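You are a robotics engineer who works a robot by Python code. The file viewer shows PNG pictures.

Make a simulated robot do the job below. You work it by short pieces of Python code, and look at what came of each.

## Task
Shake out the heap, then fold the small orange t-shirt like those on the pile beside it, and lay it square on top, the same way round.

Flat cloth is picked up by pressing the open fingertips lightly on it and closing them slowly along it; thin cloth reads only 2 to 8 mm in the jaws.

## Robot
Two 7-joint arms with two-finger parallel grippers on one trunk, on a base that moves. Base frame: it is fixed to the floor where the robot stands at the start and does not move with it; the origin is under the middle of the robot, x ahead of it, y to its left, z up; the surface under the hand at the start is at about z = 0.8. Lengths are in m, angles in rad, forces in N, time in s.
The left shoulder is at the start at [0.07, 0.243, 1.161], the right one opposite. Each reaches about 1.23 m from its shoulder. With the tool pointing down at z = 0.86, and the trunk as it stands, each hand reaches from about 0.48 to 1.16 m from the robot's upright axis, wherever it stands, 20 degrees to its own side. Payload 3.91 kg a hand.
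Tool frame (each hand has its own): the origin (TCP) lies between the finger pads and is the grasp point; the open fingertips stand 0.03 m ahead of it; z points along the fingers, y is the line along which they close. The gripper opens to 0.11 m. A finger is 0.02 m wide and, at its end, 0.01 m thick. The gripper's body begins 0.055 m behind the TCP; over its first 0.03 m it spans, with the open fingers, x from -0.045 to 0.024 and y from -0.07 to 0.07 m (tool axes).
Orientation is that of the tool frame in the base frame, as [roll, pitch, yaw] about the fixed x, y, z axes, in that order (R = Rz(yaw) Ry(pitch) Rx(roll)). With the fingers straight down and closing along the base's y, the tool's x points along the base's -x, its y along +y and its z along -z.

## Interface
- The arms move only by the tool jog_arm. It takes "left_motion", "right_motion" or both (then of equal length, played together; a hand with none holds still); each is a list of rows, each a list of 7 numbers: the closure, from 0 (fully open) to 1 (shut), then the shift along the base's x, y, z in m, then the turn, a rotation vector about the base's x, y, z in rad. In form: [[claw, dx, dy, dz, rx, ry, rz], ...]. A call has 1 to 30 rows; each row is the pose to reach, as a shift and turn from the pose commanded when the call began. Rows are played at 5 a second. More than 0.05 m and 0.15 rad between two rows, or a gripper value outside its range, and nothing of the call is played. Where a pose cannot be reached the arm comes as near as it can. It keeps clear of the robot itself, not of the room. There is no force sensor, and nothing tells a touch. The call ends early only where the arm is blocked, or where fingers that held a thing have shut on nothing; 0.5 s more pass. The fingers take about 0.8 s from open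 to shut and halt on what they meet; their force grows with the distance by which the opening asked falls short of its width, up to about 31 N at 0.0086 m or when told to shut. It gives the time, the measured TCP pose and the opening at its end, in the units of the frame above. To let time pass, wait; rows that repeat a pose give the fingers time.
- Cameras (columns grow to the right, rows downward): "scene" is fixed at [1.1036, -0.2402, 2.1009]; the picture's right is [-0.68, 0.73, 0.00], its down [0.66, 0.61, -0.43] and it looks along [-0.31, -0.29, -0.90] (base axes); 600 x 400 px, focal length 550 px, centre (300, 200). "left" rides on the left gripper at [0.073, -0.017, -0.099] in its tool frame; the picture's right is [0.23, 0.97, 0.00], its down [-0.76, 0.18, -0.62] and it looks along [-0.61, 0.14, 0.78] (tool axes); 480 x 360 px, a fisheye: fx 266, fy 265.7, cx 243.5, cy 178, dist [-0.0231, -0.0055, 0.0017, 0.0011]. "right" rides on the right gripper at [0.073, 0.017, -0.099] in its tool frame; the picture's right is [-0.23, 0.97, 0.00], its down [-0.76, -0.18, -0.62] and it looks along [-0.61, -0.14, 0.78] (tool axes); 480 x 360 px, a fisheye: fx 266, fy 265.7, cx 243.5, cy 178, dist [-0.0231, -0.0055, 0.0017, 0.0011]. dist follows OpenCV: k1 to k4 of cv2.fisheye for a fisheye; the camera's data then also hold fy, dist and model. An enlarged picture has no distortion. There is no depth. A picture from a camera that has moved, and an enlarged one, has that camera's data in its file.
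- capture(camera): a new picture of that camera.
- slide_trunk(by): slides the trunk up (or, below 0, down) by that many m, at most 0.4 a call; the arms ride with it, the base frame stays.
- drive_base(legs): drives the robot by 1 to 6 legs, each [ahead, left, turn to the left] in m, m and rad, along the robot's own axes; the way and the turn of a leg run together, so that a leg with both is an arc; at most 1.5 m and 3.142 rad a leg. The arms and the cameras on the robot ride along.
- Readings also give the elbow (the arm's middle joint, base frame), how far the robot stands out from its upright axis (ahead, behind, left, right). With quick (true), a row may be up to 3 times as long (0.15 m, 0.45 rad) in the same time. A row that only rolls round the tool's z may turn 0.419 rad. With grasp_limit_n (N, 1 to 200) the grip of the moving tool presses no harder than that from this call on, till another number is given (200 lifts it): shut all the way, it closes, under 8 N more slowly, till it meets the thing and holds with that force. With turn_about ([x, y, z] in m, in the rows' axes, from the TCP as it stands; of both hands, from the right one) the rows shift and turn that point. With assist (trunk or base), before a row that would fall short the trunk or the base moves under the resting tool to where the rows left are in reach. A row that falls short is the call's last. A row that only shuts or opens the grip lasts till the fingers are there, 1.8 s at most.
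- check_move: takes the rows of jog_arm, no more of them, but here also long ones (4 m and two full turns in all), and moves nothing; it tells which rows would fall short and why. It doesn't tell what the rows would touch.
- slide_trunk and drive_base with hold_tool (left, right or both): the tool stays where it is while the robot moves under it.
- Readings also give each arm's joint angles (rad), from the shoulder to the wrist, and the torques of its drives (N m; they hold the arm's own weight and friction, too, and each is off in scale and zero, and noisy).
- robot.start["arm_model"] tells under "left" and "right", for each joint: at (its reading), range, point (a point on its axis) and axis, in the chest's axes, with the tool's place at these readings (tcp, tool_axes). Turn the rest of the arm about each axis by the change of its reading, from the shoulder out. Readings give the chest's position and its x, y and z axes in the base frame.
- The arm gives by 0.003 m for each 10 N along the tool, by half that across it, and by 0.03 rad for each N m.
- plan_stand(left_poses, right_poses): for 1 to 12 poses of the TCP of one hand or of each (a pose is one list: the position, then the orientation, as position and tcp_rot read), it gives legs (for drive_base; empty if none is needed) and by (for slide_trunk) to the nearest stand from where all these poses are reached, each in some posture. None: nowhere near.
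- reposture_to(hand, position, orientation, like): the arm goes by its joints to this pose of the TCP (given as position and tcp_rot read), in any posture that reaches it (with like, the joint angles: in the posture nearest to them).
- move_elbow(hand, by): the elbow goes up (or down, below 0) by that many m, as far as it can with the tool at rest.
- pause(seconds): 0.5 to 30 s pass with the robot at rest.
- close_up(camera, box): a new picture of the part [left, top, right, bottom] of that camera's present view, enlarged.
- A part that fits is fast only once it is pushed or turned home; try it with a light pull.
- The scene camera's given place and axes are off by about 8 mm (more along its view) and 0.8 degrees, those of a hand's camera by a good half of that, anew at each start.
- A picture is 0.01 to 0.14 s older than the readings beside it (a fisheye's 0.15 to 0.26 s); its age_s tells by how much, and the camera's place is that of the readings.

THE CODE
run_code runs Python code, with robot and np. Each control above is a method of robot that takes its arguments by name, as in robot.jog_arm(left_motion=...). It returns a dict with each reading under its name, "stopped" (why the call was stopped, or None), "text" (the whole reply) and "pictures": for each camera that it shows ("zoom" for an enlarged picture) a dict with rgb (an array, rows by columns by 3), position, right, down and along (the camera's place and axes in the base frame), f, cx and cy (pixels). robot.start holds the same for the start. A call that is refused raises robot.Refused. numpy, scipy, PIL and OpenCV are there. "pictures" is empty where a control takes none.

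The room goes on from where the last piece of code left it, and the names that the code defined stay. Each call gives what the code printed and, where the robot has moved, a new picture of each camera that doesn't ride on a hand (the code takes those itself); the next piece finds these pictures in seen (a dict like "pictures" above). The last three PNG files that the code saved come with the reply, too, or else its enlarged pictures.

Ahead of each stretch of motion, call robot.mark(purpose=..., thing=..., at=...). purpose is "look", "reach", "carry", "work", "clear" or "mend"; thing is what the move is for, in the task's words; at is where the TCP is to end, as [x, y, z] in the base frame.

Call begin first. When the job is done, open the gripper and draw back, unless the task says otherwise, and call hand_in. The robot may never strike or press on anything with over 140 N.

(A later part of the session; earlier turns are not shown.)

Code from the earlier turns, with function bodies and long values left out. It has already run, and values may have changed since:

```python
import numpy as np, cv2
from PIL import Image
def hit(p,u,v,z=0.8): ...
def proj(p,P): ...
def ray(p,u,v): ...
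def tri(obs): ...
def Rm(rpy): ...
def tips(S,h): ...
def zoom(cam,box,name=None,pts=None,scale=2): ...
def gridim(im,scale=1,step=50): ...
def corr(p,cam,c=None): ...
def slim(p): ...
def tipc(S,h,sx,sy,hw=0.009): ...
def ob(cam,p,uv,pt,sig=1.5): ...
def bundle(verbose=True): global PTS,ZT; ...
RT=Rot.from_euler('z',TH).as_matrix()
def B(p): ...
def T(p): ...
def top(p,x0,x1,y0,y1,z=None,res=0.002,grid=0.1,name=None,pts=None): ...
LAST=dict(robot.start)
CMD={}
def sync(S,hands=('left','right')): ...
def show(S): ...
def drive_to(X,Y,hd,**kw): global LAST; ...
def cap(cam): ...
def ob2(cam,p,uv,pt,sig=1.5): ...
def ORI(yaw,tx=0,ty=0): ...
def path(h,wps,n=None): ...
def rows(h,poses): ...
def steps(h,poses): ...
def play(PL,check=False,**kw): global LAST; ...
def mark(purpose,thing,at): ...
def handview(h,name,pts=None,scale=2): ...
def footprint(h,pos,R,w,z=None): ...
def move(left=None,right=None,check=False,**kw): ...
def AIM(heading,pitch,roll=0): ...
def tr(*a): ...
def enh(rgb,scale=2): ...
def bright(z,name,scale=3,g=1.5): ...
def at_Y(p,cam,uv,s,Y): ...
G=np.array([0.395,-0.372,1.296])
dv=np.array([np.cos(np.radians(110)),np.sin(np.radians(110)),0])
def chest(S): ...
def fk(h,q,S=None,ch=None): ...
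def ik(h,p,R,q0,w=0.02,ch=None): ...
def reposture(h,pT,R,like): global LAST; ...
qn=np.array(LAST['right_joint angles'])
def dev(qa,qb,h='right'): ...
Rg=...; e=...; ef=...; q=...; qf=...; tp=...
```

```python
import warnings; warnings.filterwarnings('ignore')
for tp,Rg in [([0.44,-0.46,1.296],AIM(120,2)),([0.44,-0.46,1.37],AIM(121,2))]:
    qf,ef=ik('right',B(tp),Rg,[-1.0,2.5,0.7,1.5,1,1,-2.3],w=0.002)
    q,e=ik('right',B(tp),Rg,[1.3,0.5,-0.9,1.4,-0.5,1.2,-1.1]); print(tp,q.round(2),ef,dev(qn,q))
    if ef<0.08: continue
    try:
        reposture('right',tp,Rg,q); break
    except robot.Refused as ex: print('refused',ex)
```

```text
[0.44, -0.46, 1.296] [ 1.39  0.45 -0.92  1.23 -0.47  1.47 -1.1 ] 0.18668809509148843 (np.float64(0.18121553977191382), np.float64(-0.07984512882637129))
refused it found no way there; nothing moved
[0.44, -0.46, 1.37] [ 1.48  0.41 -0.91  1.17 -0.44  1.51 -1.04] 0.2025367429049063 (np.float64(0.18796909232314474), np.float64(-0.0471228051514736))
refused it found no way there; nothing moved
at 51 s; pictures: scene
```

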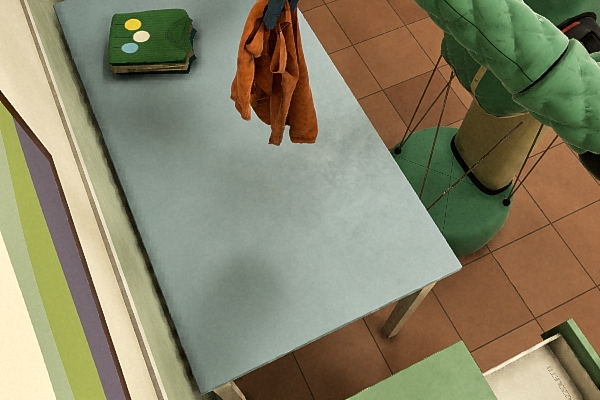

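```python
mark('reach','free sleeve of the orange t-shirt',G)
move(right=[(4,[0.21,-0.85,1.26],AIM(52,0),0.36)])
ez=LAST['right_elbow'][2]
LAST=robot.move_elbow(hand='right',by=float(1.15-ez)); show(LAST)
WR=[(8,[0.40,-0.62,1.28],AIM(90,0),0.36),(13,G-0.075*dv,AIM(110,0),0.36),(17,G,None,0.36),(22,None,None,1.0)]
r_=move(right=WR,check=True)
```

```text
right rows 4 max step 0.022 m 0.136 rad
left T [ 0.3283 -0.3288  1.5017] w 0.0061 err [-0.0012  0.0017  0.0017] elbowT [-0.    0.07  1.49] q [ 2.33  0.56 -1.62  1.55 -1.3   1.69 -0.57]
right T [ 0.2092 -0.8492  1.2602] w 0.0704 err [-0.0005  0.0011  0.0002] elbowT [-0.37 -1.17  1.37] q [ 0.32  2.   -0.37  2.18  0.76  0.53 -2.07]
stopped None clock 53.0 chest z 1.1595
left T [ 0.3289 -0.3289  1.5017] w 0.0061 err [-0.0007  0.0015  0.0017] elbowT [-0.    0.07  1.49] q [ 2.33  0.56 -1.62  1.55 -1.3   1.69 -0.57]
right T [ 0.2095 -0.8495  1.2599] w 0.0704 err [-0.0003  0.0007 -0.0001] elbowT [-0.35 -1.21  1.15] q [ 1.94  1.67 -1.69  2.18 -0.41  0.44 -1.01]
stopped None clock 58.5 chest z 1.1574
right rows 22 max step 0.046 m 0.101 rad
every row is in reach
at 59 s; pictures: scene
```

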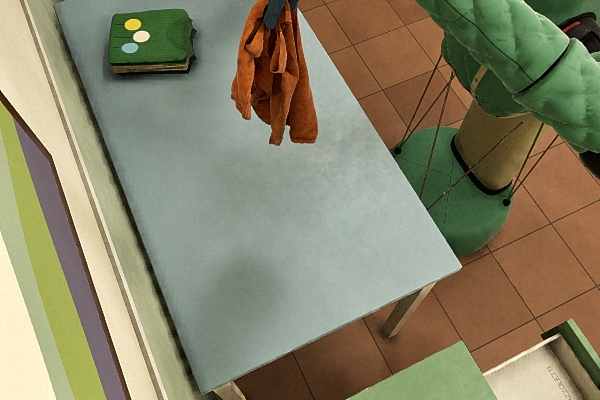

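```python
move(right=WR)
r9,b_=handview('right','b.png')
z9=zoom('scene',[195,10,335,150]); bright(z9,'a.png',2,1.2);
```

```text
right rows 22 max step 0.046 m 0.101 rad
left T [ 0.3287 -0.3275  1.5013] w 0.0061 err [-0.0004  0.0028  0.0013] elbowT [-0.01  0.07  1.49] q [ 2.34  0.56 -1.62  1.56 -1.3   1.69 -0.56]
right T [ 0.3951 -0.3718  1.296 ] w 0.0048 err [0.0002 0.0002 0.    ] elbowT [ 0.12 -0.93  1.27] q [ 1.81  0.57 -1.65  1.5   0.14  0.99 -1.5 ]
stopped None clock 71.1 chest z 1.16
at 71 s; pictures: scene, b.png, a.png
```

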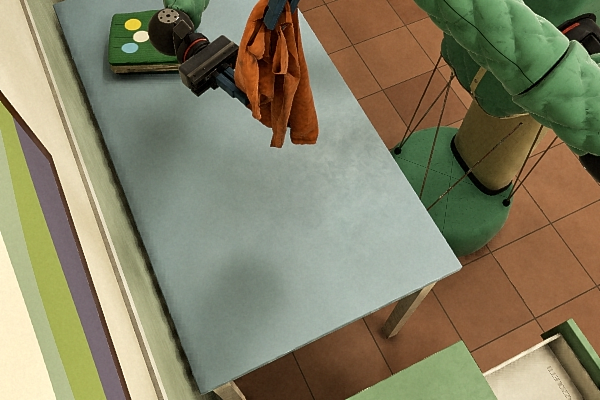

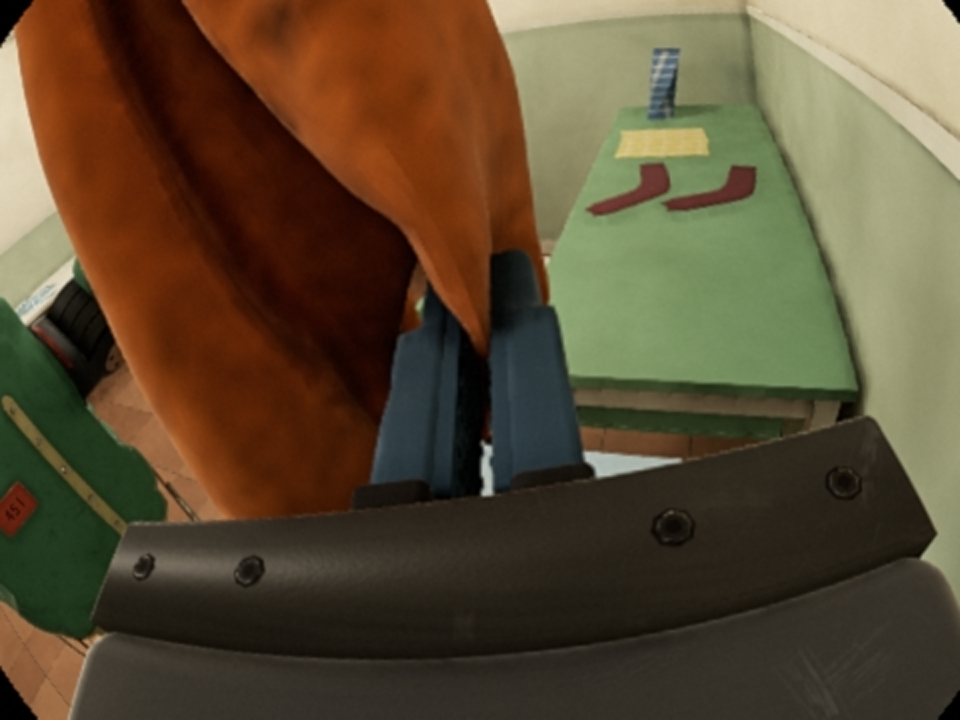

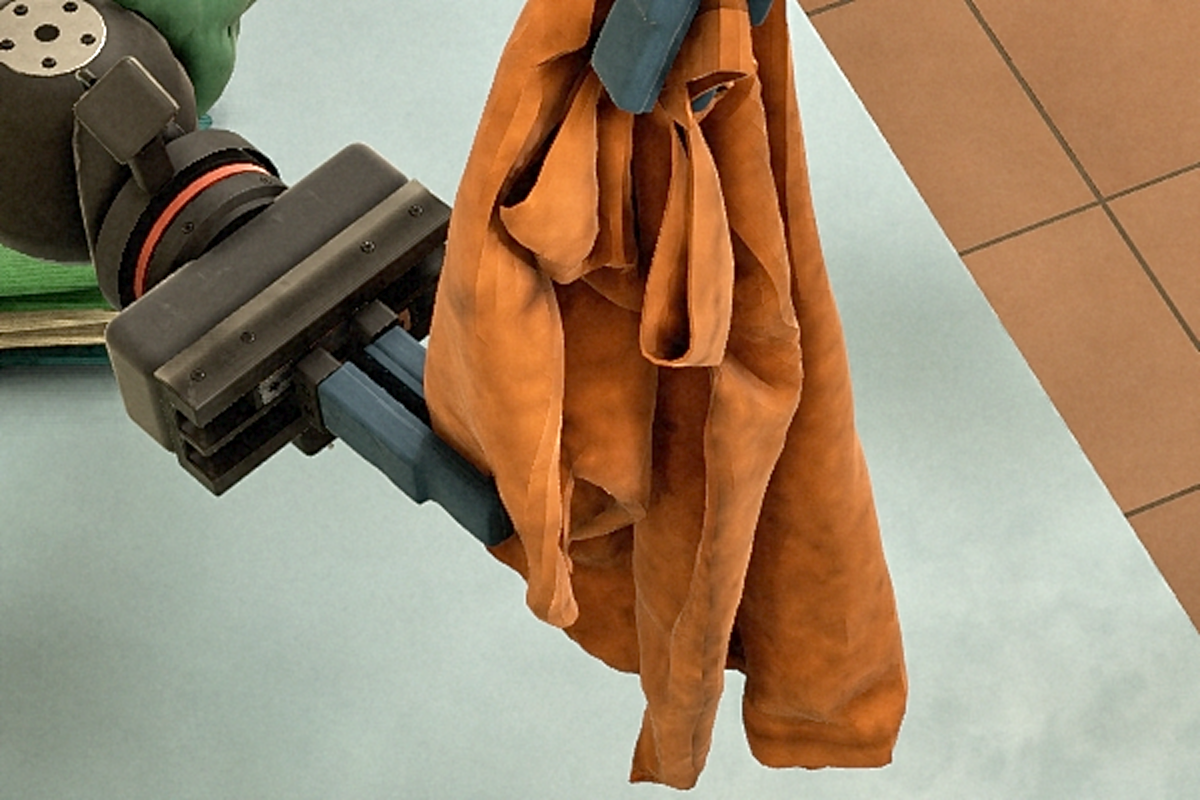

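```python
WR=[(5,[0.385,-0.43,1.34],AIM(102,18),None),(12,[0.36,-0.45,1.42],AIM(90,55),None)]
WL=[(5,[0.34,-0.29,1.47],None,None),(12,[0.35,-0.245,1.39],ORI(90,-15,-10),None)]
r_=move(left=WL,right=WR,check=True)
if 'every row' in r_['text']:
    mark('work','shake out the orange t-shirt',[0.36,-0.45,1.42])
    move(left=WL,right=WR)
    _,a_=handview('left',None); _,b_=handview('right',None)
    Image.fromarray(np.hstack([a_,b_])).save('lr.png')
    z9=zoom('scene',[190,0,370,190]); bright(z9,'a.png',3,1.2);
```

```text
left rows 12 max step 0.018 m 0.078 rad
right rows 12 max step 0.018 m 0.129 rad
every row is in reach
left rows 12 max step 0.018 m 0.078 rad
right rows 12 max step 0.018 m 0.129 rad
left T [ 0.3484 -0.2431  1.3913] w 0.0061 err [-0.0008  0.0024  0.0013] elbowT [0.   0.16 1.39] q [ 2.15  0.75 -1.59  1.61 -1.1   1.6  -0.63]
right T [ 0.3602 -0.4488  1.4199] w 0.0048 err [ 0.0006  0.0011 -0.0001] elbowT [-0.03 -0.89  1.54] q [ 2.48  0.49 -2.14  1.49 -0.35  1.18 -0.87]
stopped None clock 74.6 chest z 1.1597
at 76 s; pictures: scene, lr.png, a.png
```

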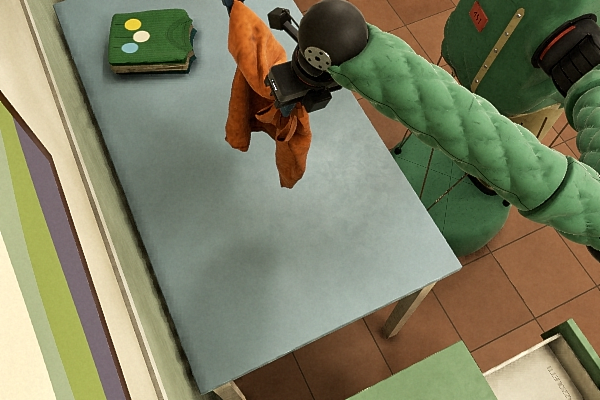

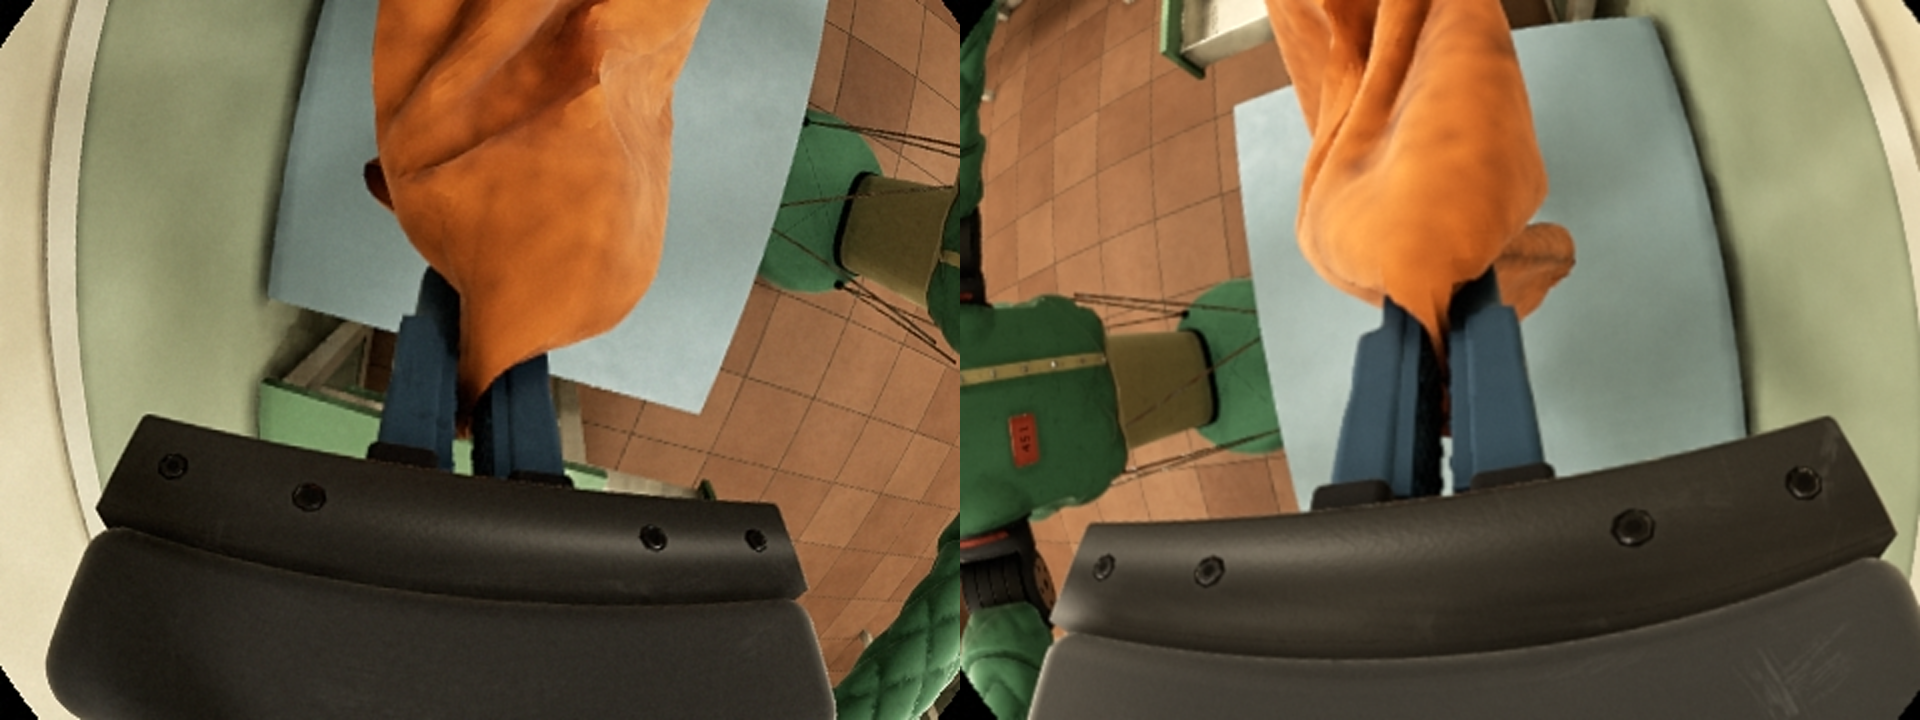

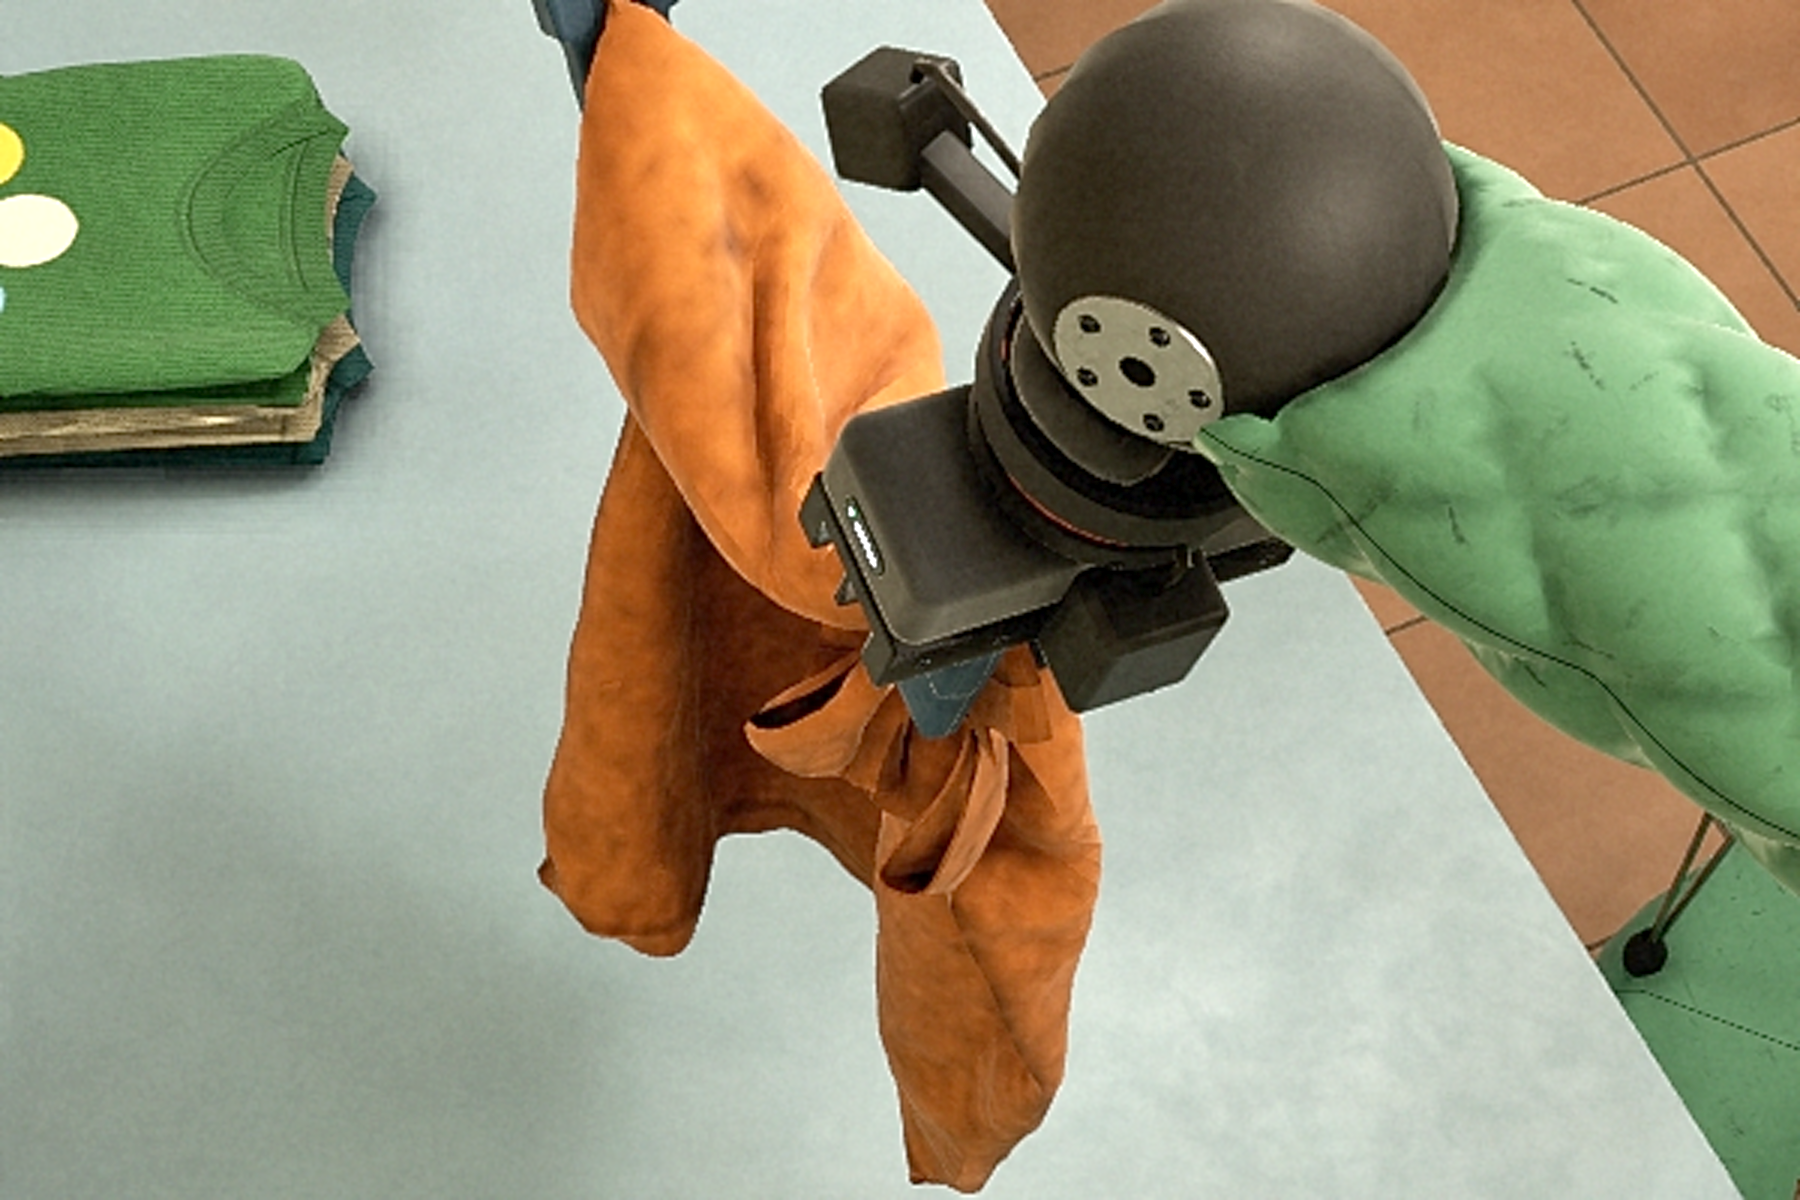

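```python
WL=[(4,None,None,0.3),(7,[0.33,-0.19,1.42],ORI(90,-25,-10),0.3),(18,[0.20,-0.08,1.30],AIM(-62,5),0.3)]
WR=[(3,None,None,None),(14,[0.37,-0.40,1.55],AIM(90,60),None)]
r_=move(left=WL,right=WR,check=True)
if 'every row' in r_['text']:
    mark('work','shake out the orange t-shirt',[0.37,-0.40,1.55])
    move(left=WL,right=WR)
    p0,R0=CMD['right']
    seq=[(0,0,0.08),(0,0,0.08),(0,0,-0.06),(0,0,-0.06),(0,0,0.08),(0,0,0.08),(0,0,-0.04),(0,0,-0.04)]
    play({'right':[(p0+RT@np.array(s),R0,1.0) for s in seq]},quick=True)
    l10,a_=handview('left','b.png')
    z10=zoom('scene',[160,0,340,190]); bright(z10,'a.png',3,1.2);
```

```text
left rows 18 max step 0.029 m 0.136 rad
right rows 18 max step 0.019 m 0.012 rad
every row is in reach
left rows 18 max step 0.029 m 0.136 rad
right rows 18 max step 0.019 m 0.012 rad
left T [ 0.1987 -0.0784  1.3021] w 0.0771 err [-0.0007  0.0019  0.0021] elbowT [-0.3   0.35  1.18] q [ 1.72  1.53 -1.36  2.18 -0.51  0.55 -0.82]
right T [ 0.3702 -0.4005  1.5504] w 0.0048 err [ 0.     -0.0005  0.0004] elbowT [-0.02 -0.8   1.58] q [ 2.51  0.3  -2.09  1.15 -0.32  1.44 -0.83]
stopped None clock 82.3 chest z 1.16
right rows 8 max step 0.140 m 0.000 rad
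left T [ 0.1981 -0.0776  1.3022] w 0.0771 err [-0.001   0.0029  0.0022] elbowT [-0.3   0.35  1.18] q [ 1.72  1.53 -1.36  2.18 -0.51  0.55 -0.82]
right T [ 0.3701 -0.4001  1.5107] w 0.0048 err [ 0.     -0.0001  0.0007] elbowT [-0.02 -0.81  1.57] q [ 2.51  0.33 -2.12  1.24 -0.33  1.38 -0.84]
stopped None clock 85.5 chest z 1.1605
at 87 s; pictures: scene, b.png, a.png
```

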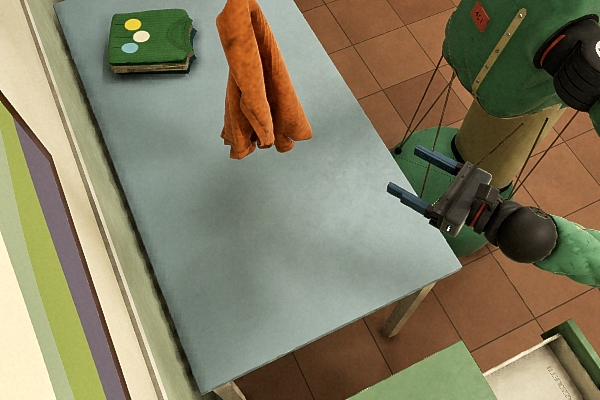

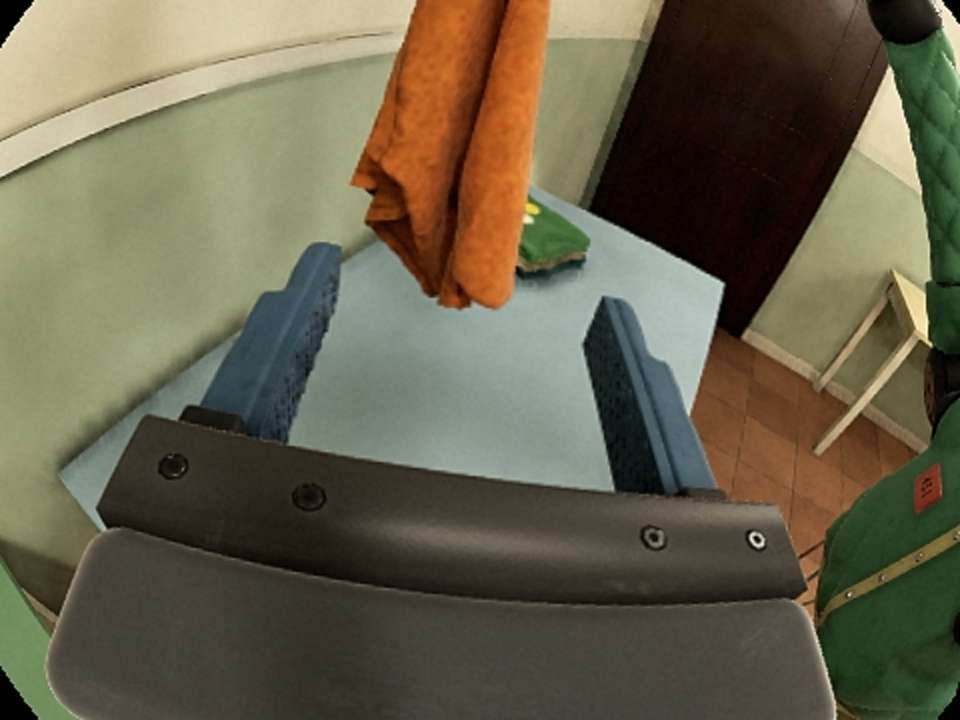

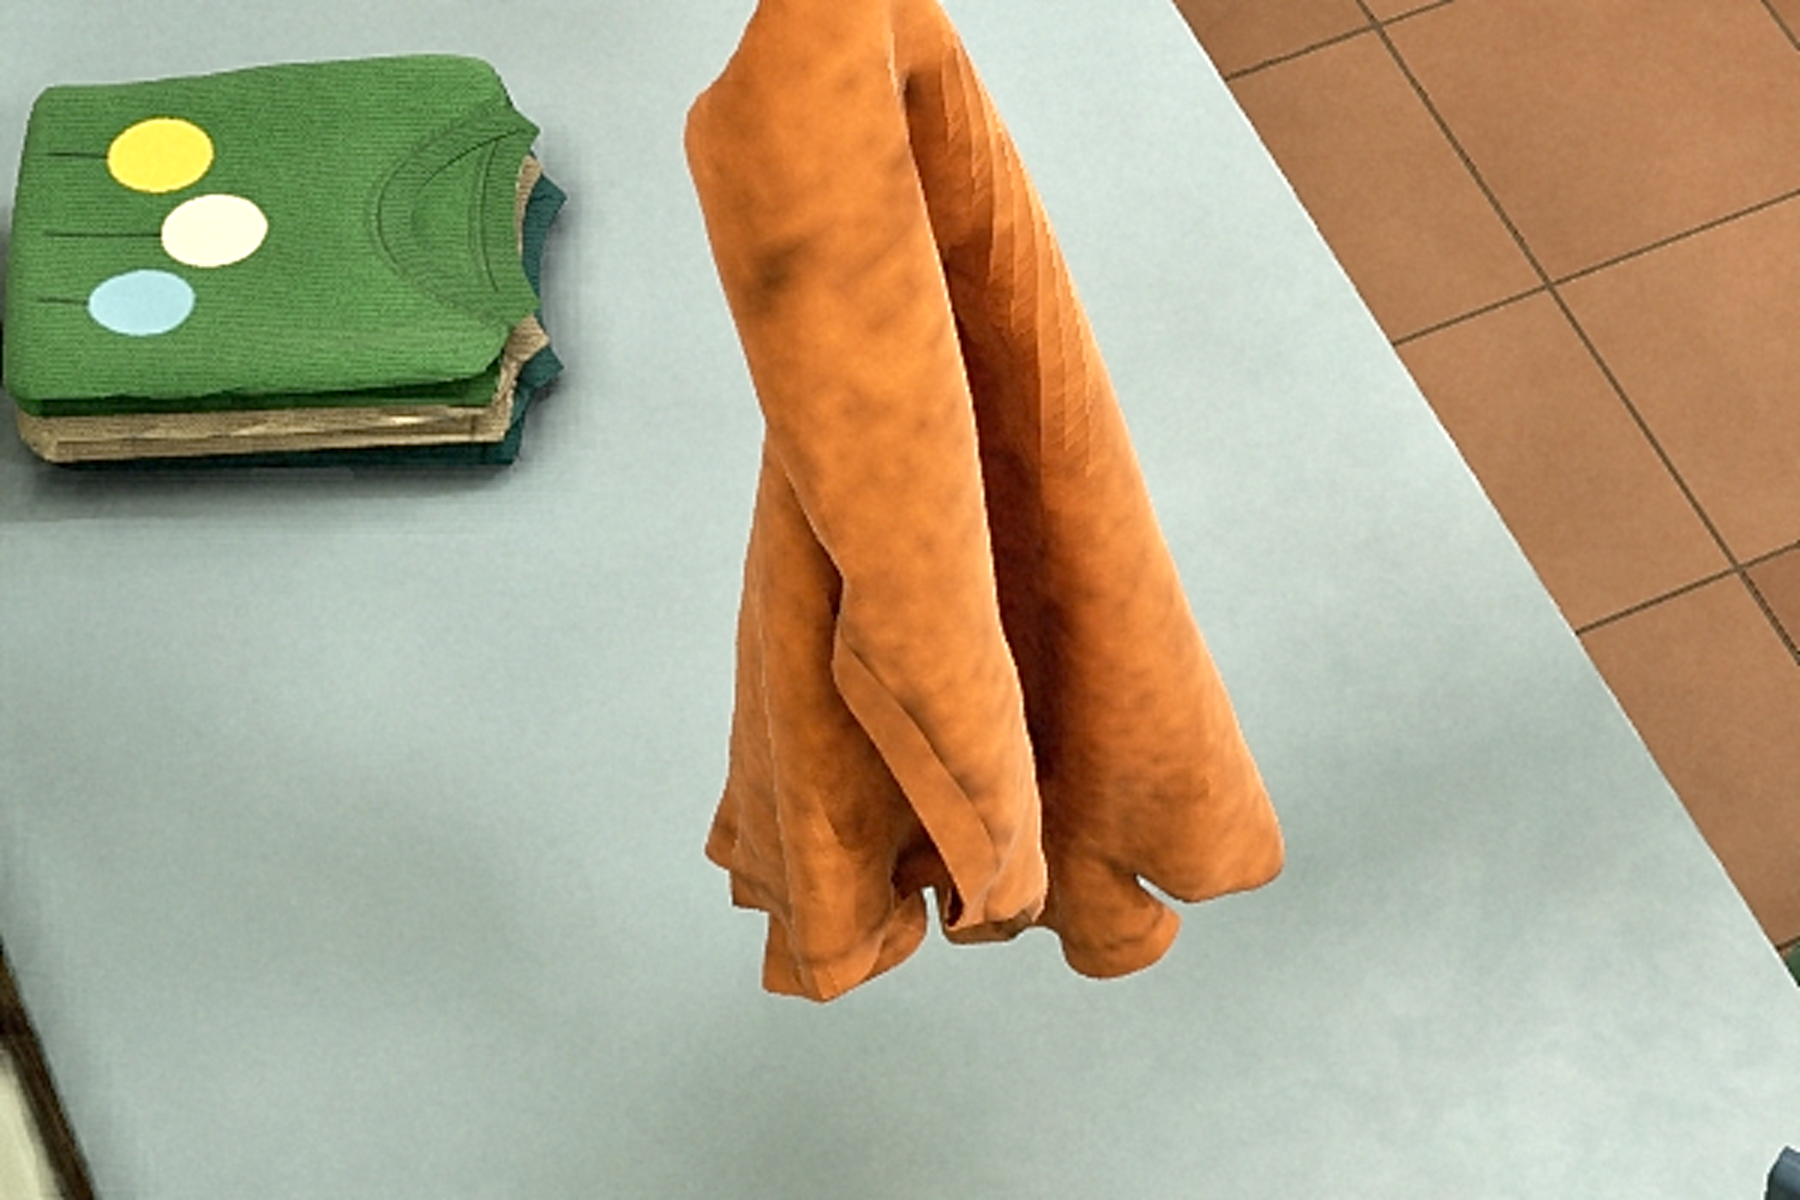

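```python
za=zoom('left',[150,0,310,170]); bright(za,'a.png',3,1.2)
zb=zoom('scene',[215,85,320,165]); bright(zb,'b.png',3,1.2)
r10,b_=handview('right','c.png')
```

```text
at 90 s; pictures: a.png, b.png, c.png
```

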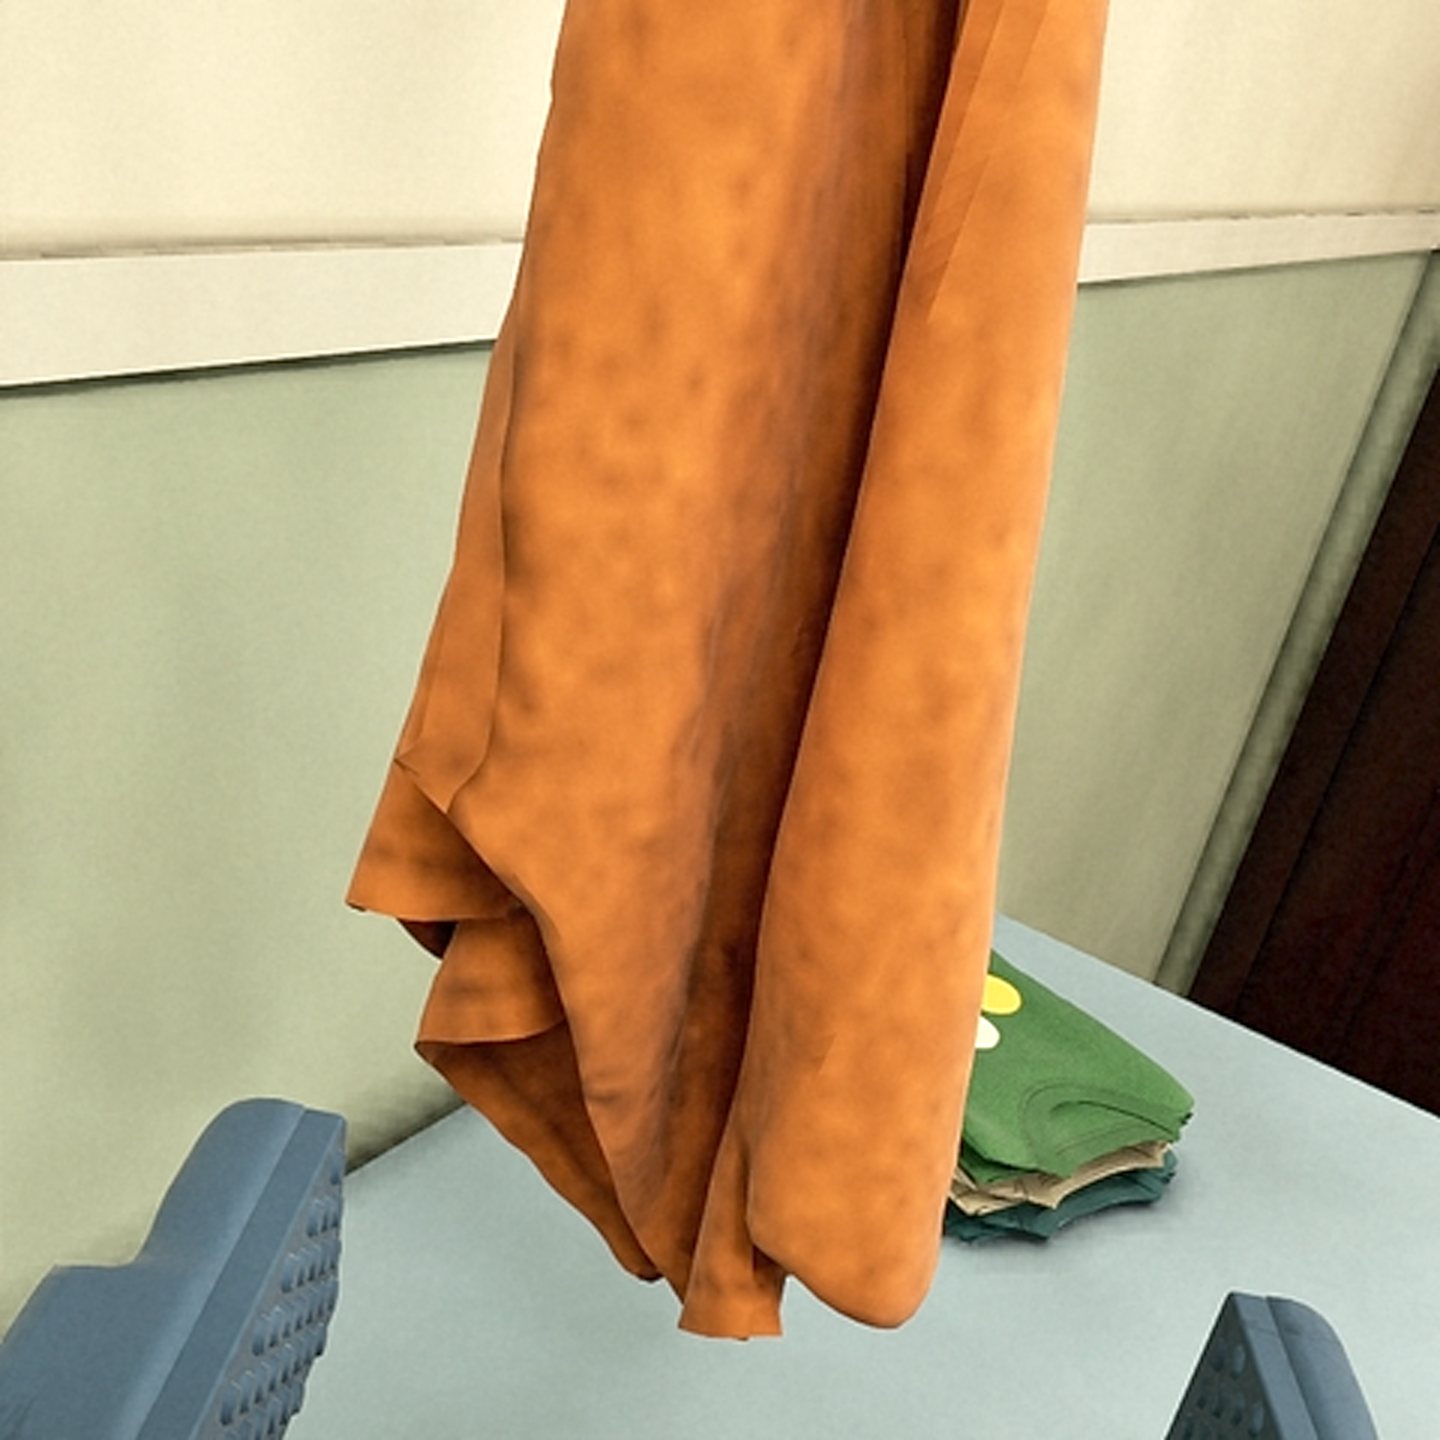

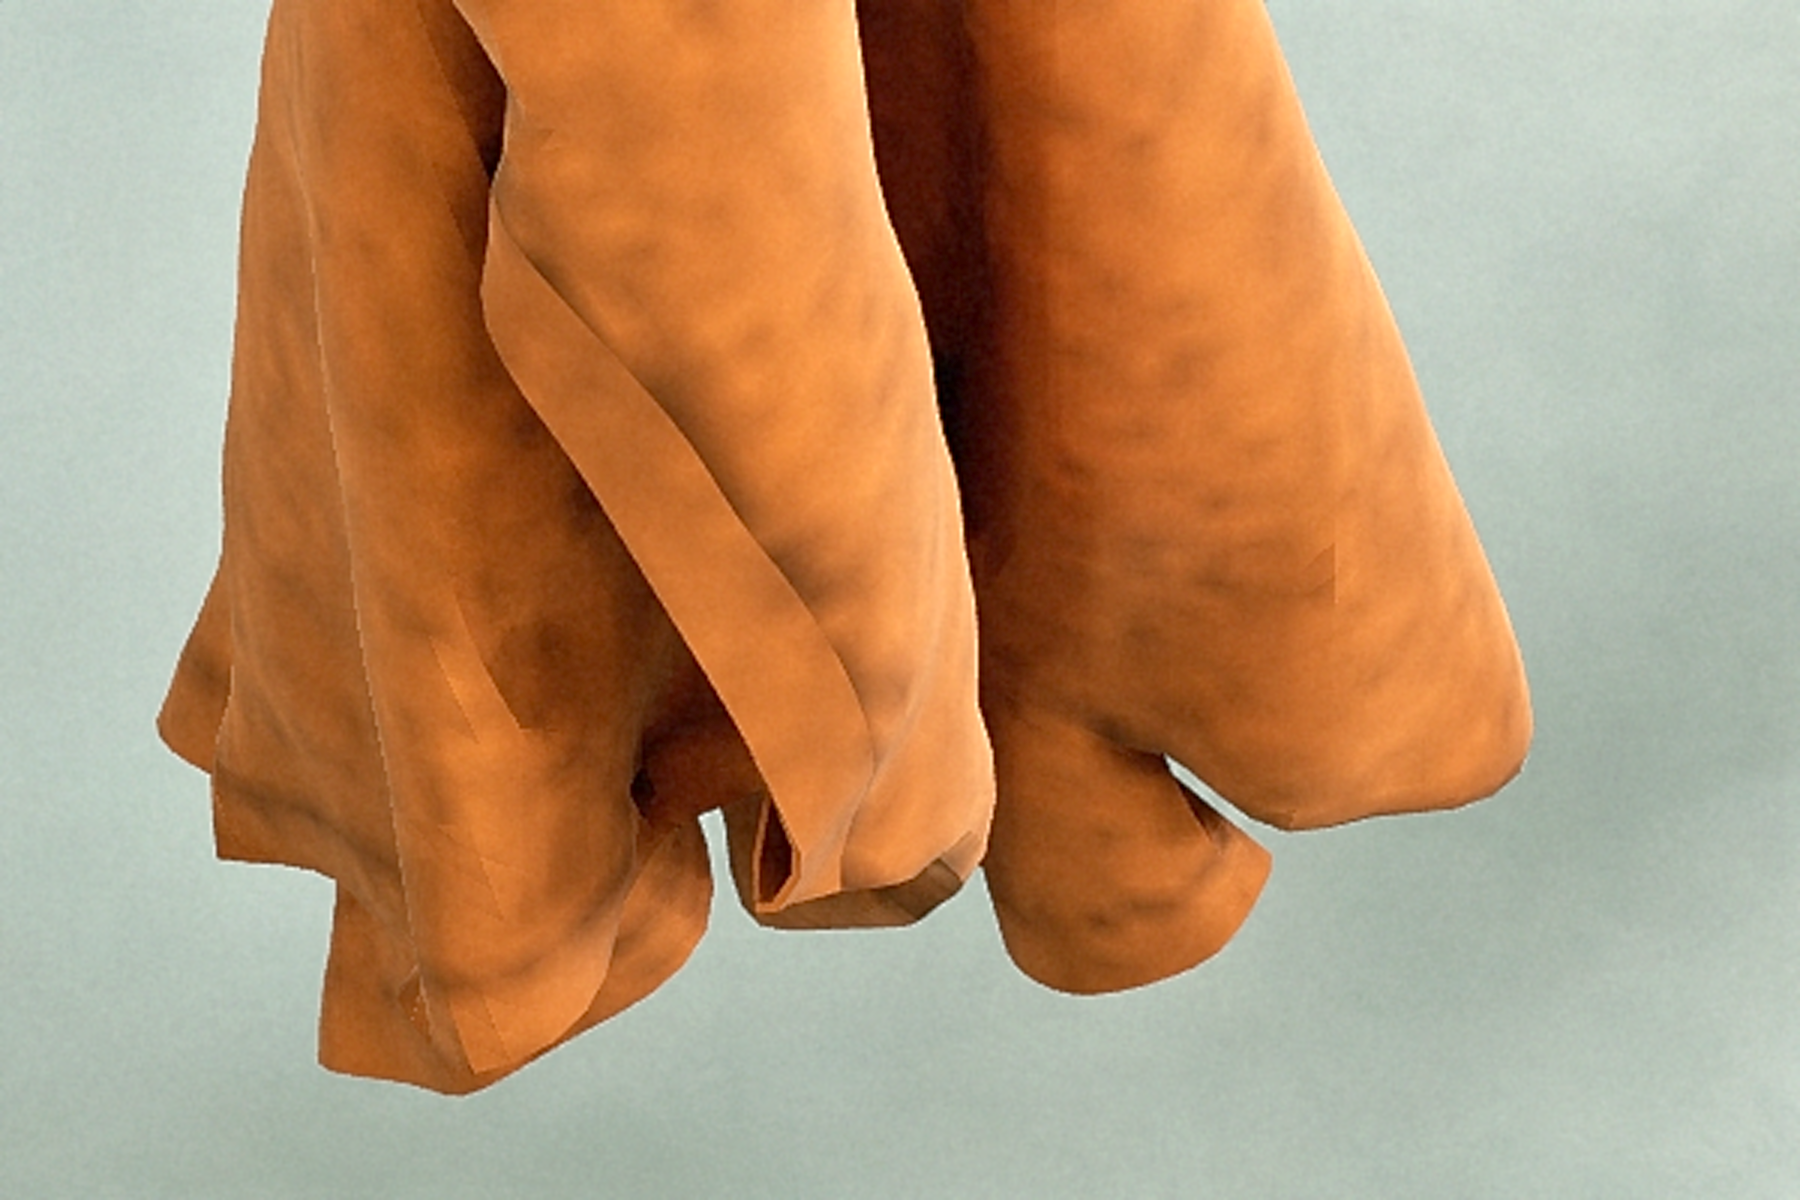

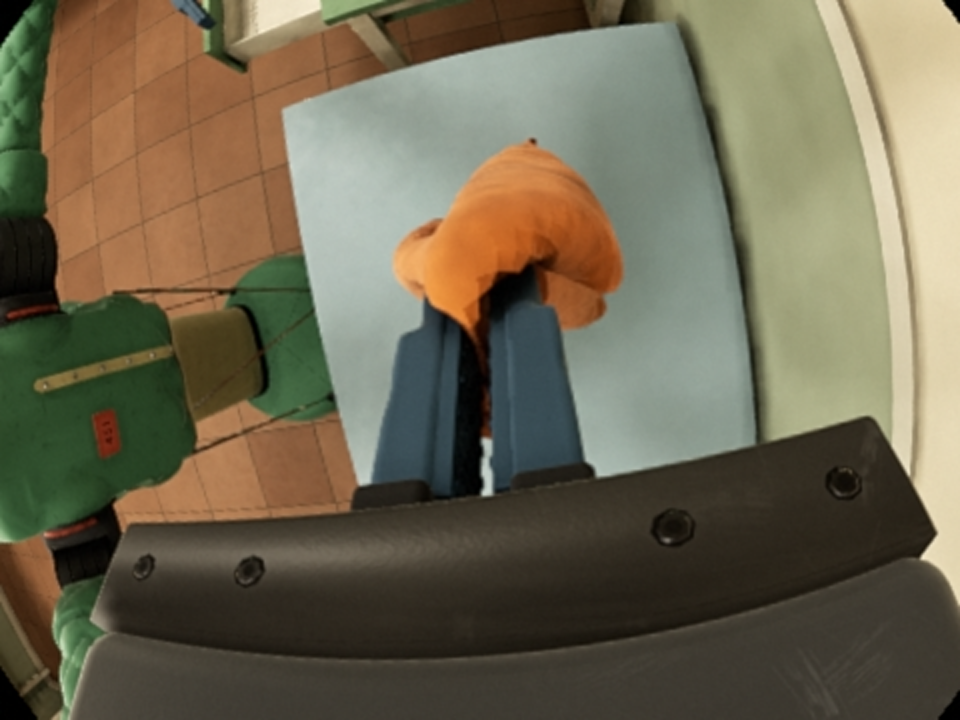

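```python
for nm,a,b in [('necktip',(395,765),(760,905)),('neckbase',(445,812),(840,890)),('colup',(500,350),(495,215)),('sl_a',(680,1328),(1060,990)),('sl_b',(780,1335),(1270,855)),('hem1',(347,903),(160,725)),('hem1b',(347,903),(215,855)),('hem2',(415,1045),(320,1065)),('lobe',(890,1328),(1520,770)),('lobe2',(755,1245),(1290,828))]:
    print(nm,tr((za,'left',3,a),(zb,'scene',3,b)))
def epi(pa,ca,sa,pts,pb,cb,sb,name,axis=1,vals=np.arange(-0.5,-0.25,0.01)):
    im=bright(pb,None,sb,1.2); A_=corr(pa,ca); B_=corr(pb,cb); o=T(A_['position'])
    cols=[(255,0,0),(0,255,0),(0,0,255),(255,255,0),(255,0,255),(0,255,255),(255,255,255),(0,0,0)]
    for (u,v),c in zip(pts,cols):
        d=RT.T@ray(A_,u/sa,v/sa); Q=np.array([o+d*(x-o[axis])/d[axis] for x in vals]); q=(proj(B_,B(Q))*sb).astype(int)
        cv2.polylines(im,[q],False,c,1)
        for i in range(0,len(q),2):
            t=Q[i]; cv2.circle(im,tuple(q[i]),3,c,-1); cv2.putText(im,'%.0f,%.0f,%.0f'%(t[0]*1000,-t[1]*1000,t[2]*1000),(q[i][0]+4,q[i][1]),0,0.45,c,1)
    Image.fromarray(im).save(name)
epi(za,'left',3,[(445,812),(510,885),(550,960),(582,1070),(620,1200),(680,1328),(780,1335),(890,1328)],zb,'scene',3,'a.png')
```

```text
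necktip (array([ 0.399, -0.287,  1.231]), array([0.0009, 0.0009]))
neckbase (array([ 0.388, -0.289,  1.225]), array([0.0003, 0.0003]))
colup (array([ 0.408, -0.336,  1.306]), array([0.0087, 0.0087]))
sl_a (array([ 0.336, -0.347,  1.076]), array([0.0004, 0.0004]))
sl_b (array([ 0.304, -0.344,  1.095]), array([0., 0.]))
hem1 (array([ 0.457, -0.369,  1.16 ]), array([0.0204, 0.0204]))
hem1b (array([ 0.454, -0.355,  1.161]), array([0.0122, 0.0122]))
hem2 (array([ 0.443, -0.358,  1.114]), array([0.0008, 0.0008]))
lobe (array([ 0.272, -0.327,  1.125]), array([0.0032, 0.0032]))
lobe2 (array([ 0.31 , -0.325,  1.133]), array([0.0001, 0.0001]))
at 90 s; pictures: a.png
```

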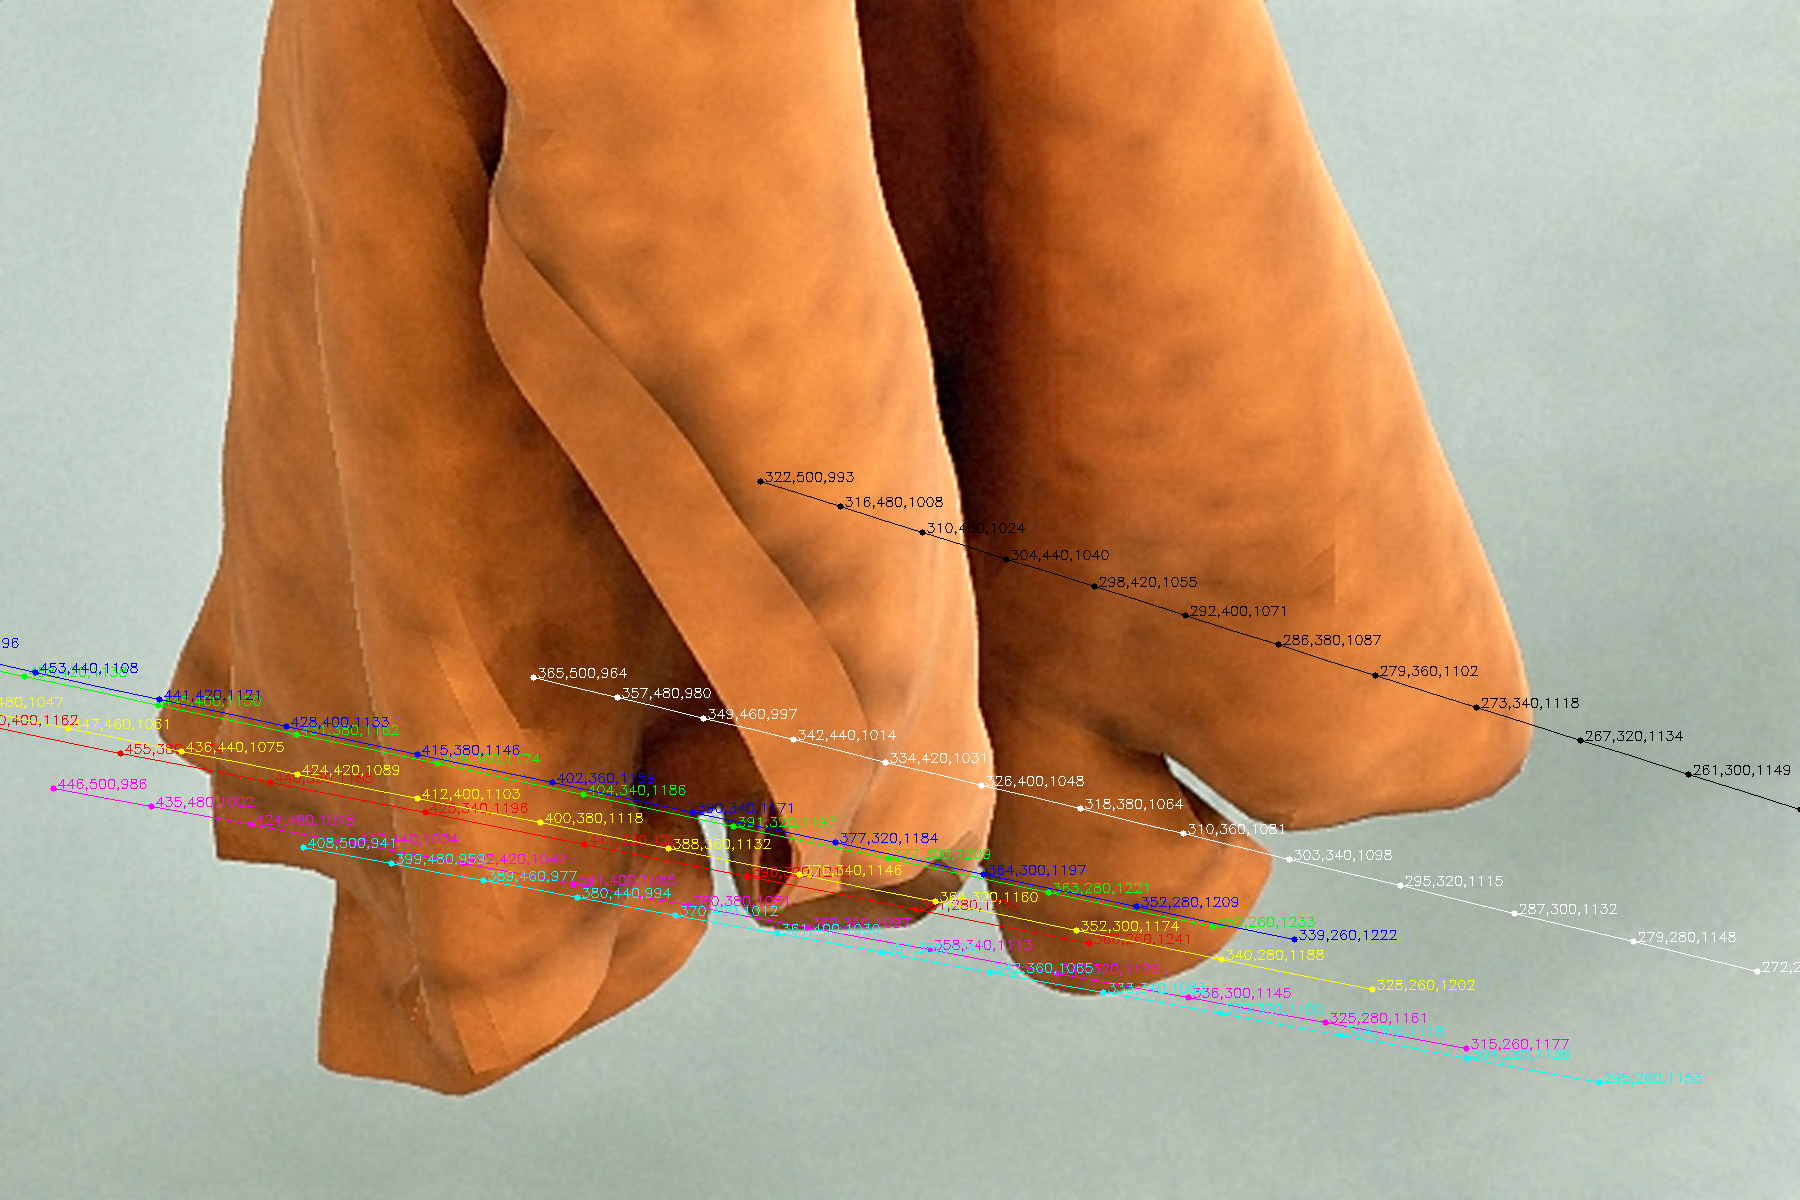

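```python
WL=[(12,[0.435,-0.175,1.18],AIM(-118,3),0.4)]
r_=move(left=WL,check=True)
if 'every row' in r_['text']:
    mark('reach','shoulder of the orange t-shirt',[0.37,-0.31,1.17])
    move(left=WL)
    l11,a_=handview('left','b.png')
    za=zoom('left',[130,0,330,200]); bright(za,'a.png',3,1.2)
    zb=zoom('scene',[215,85,320,165]); bright(zb,'c.png',2,1.2)
```

```text
left rows 12 max step 0.033 m 0.116 rad
every row is in reach
left rows 12 max step 0.033 m 0.116 rad
left T [ 0.4329 -0.1739  1.1818] w 0.0653 err [-0.0016  0.0017  0.0018] elbowT [0.05 0.18 1.15] q [ 1.53  0.8  -1.41  1.29 -0.12  1.59 -1.47]
right T [ 0.3702 -0.4004  1.51  ] w 0.0048 err [ 0.     -0.0004  0.    ] elbowT [-0.02 -0.81  1.57] q [ 2.52  0.33 -2.12  1.25 -0.33  1.38 -0.83]
stopped None clock 92.7 chest z 1.1596
at 93 s; pictures: scene, b.png, a.png, c.png
```

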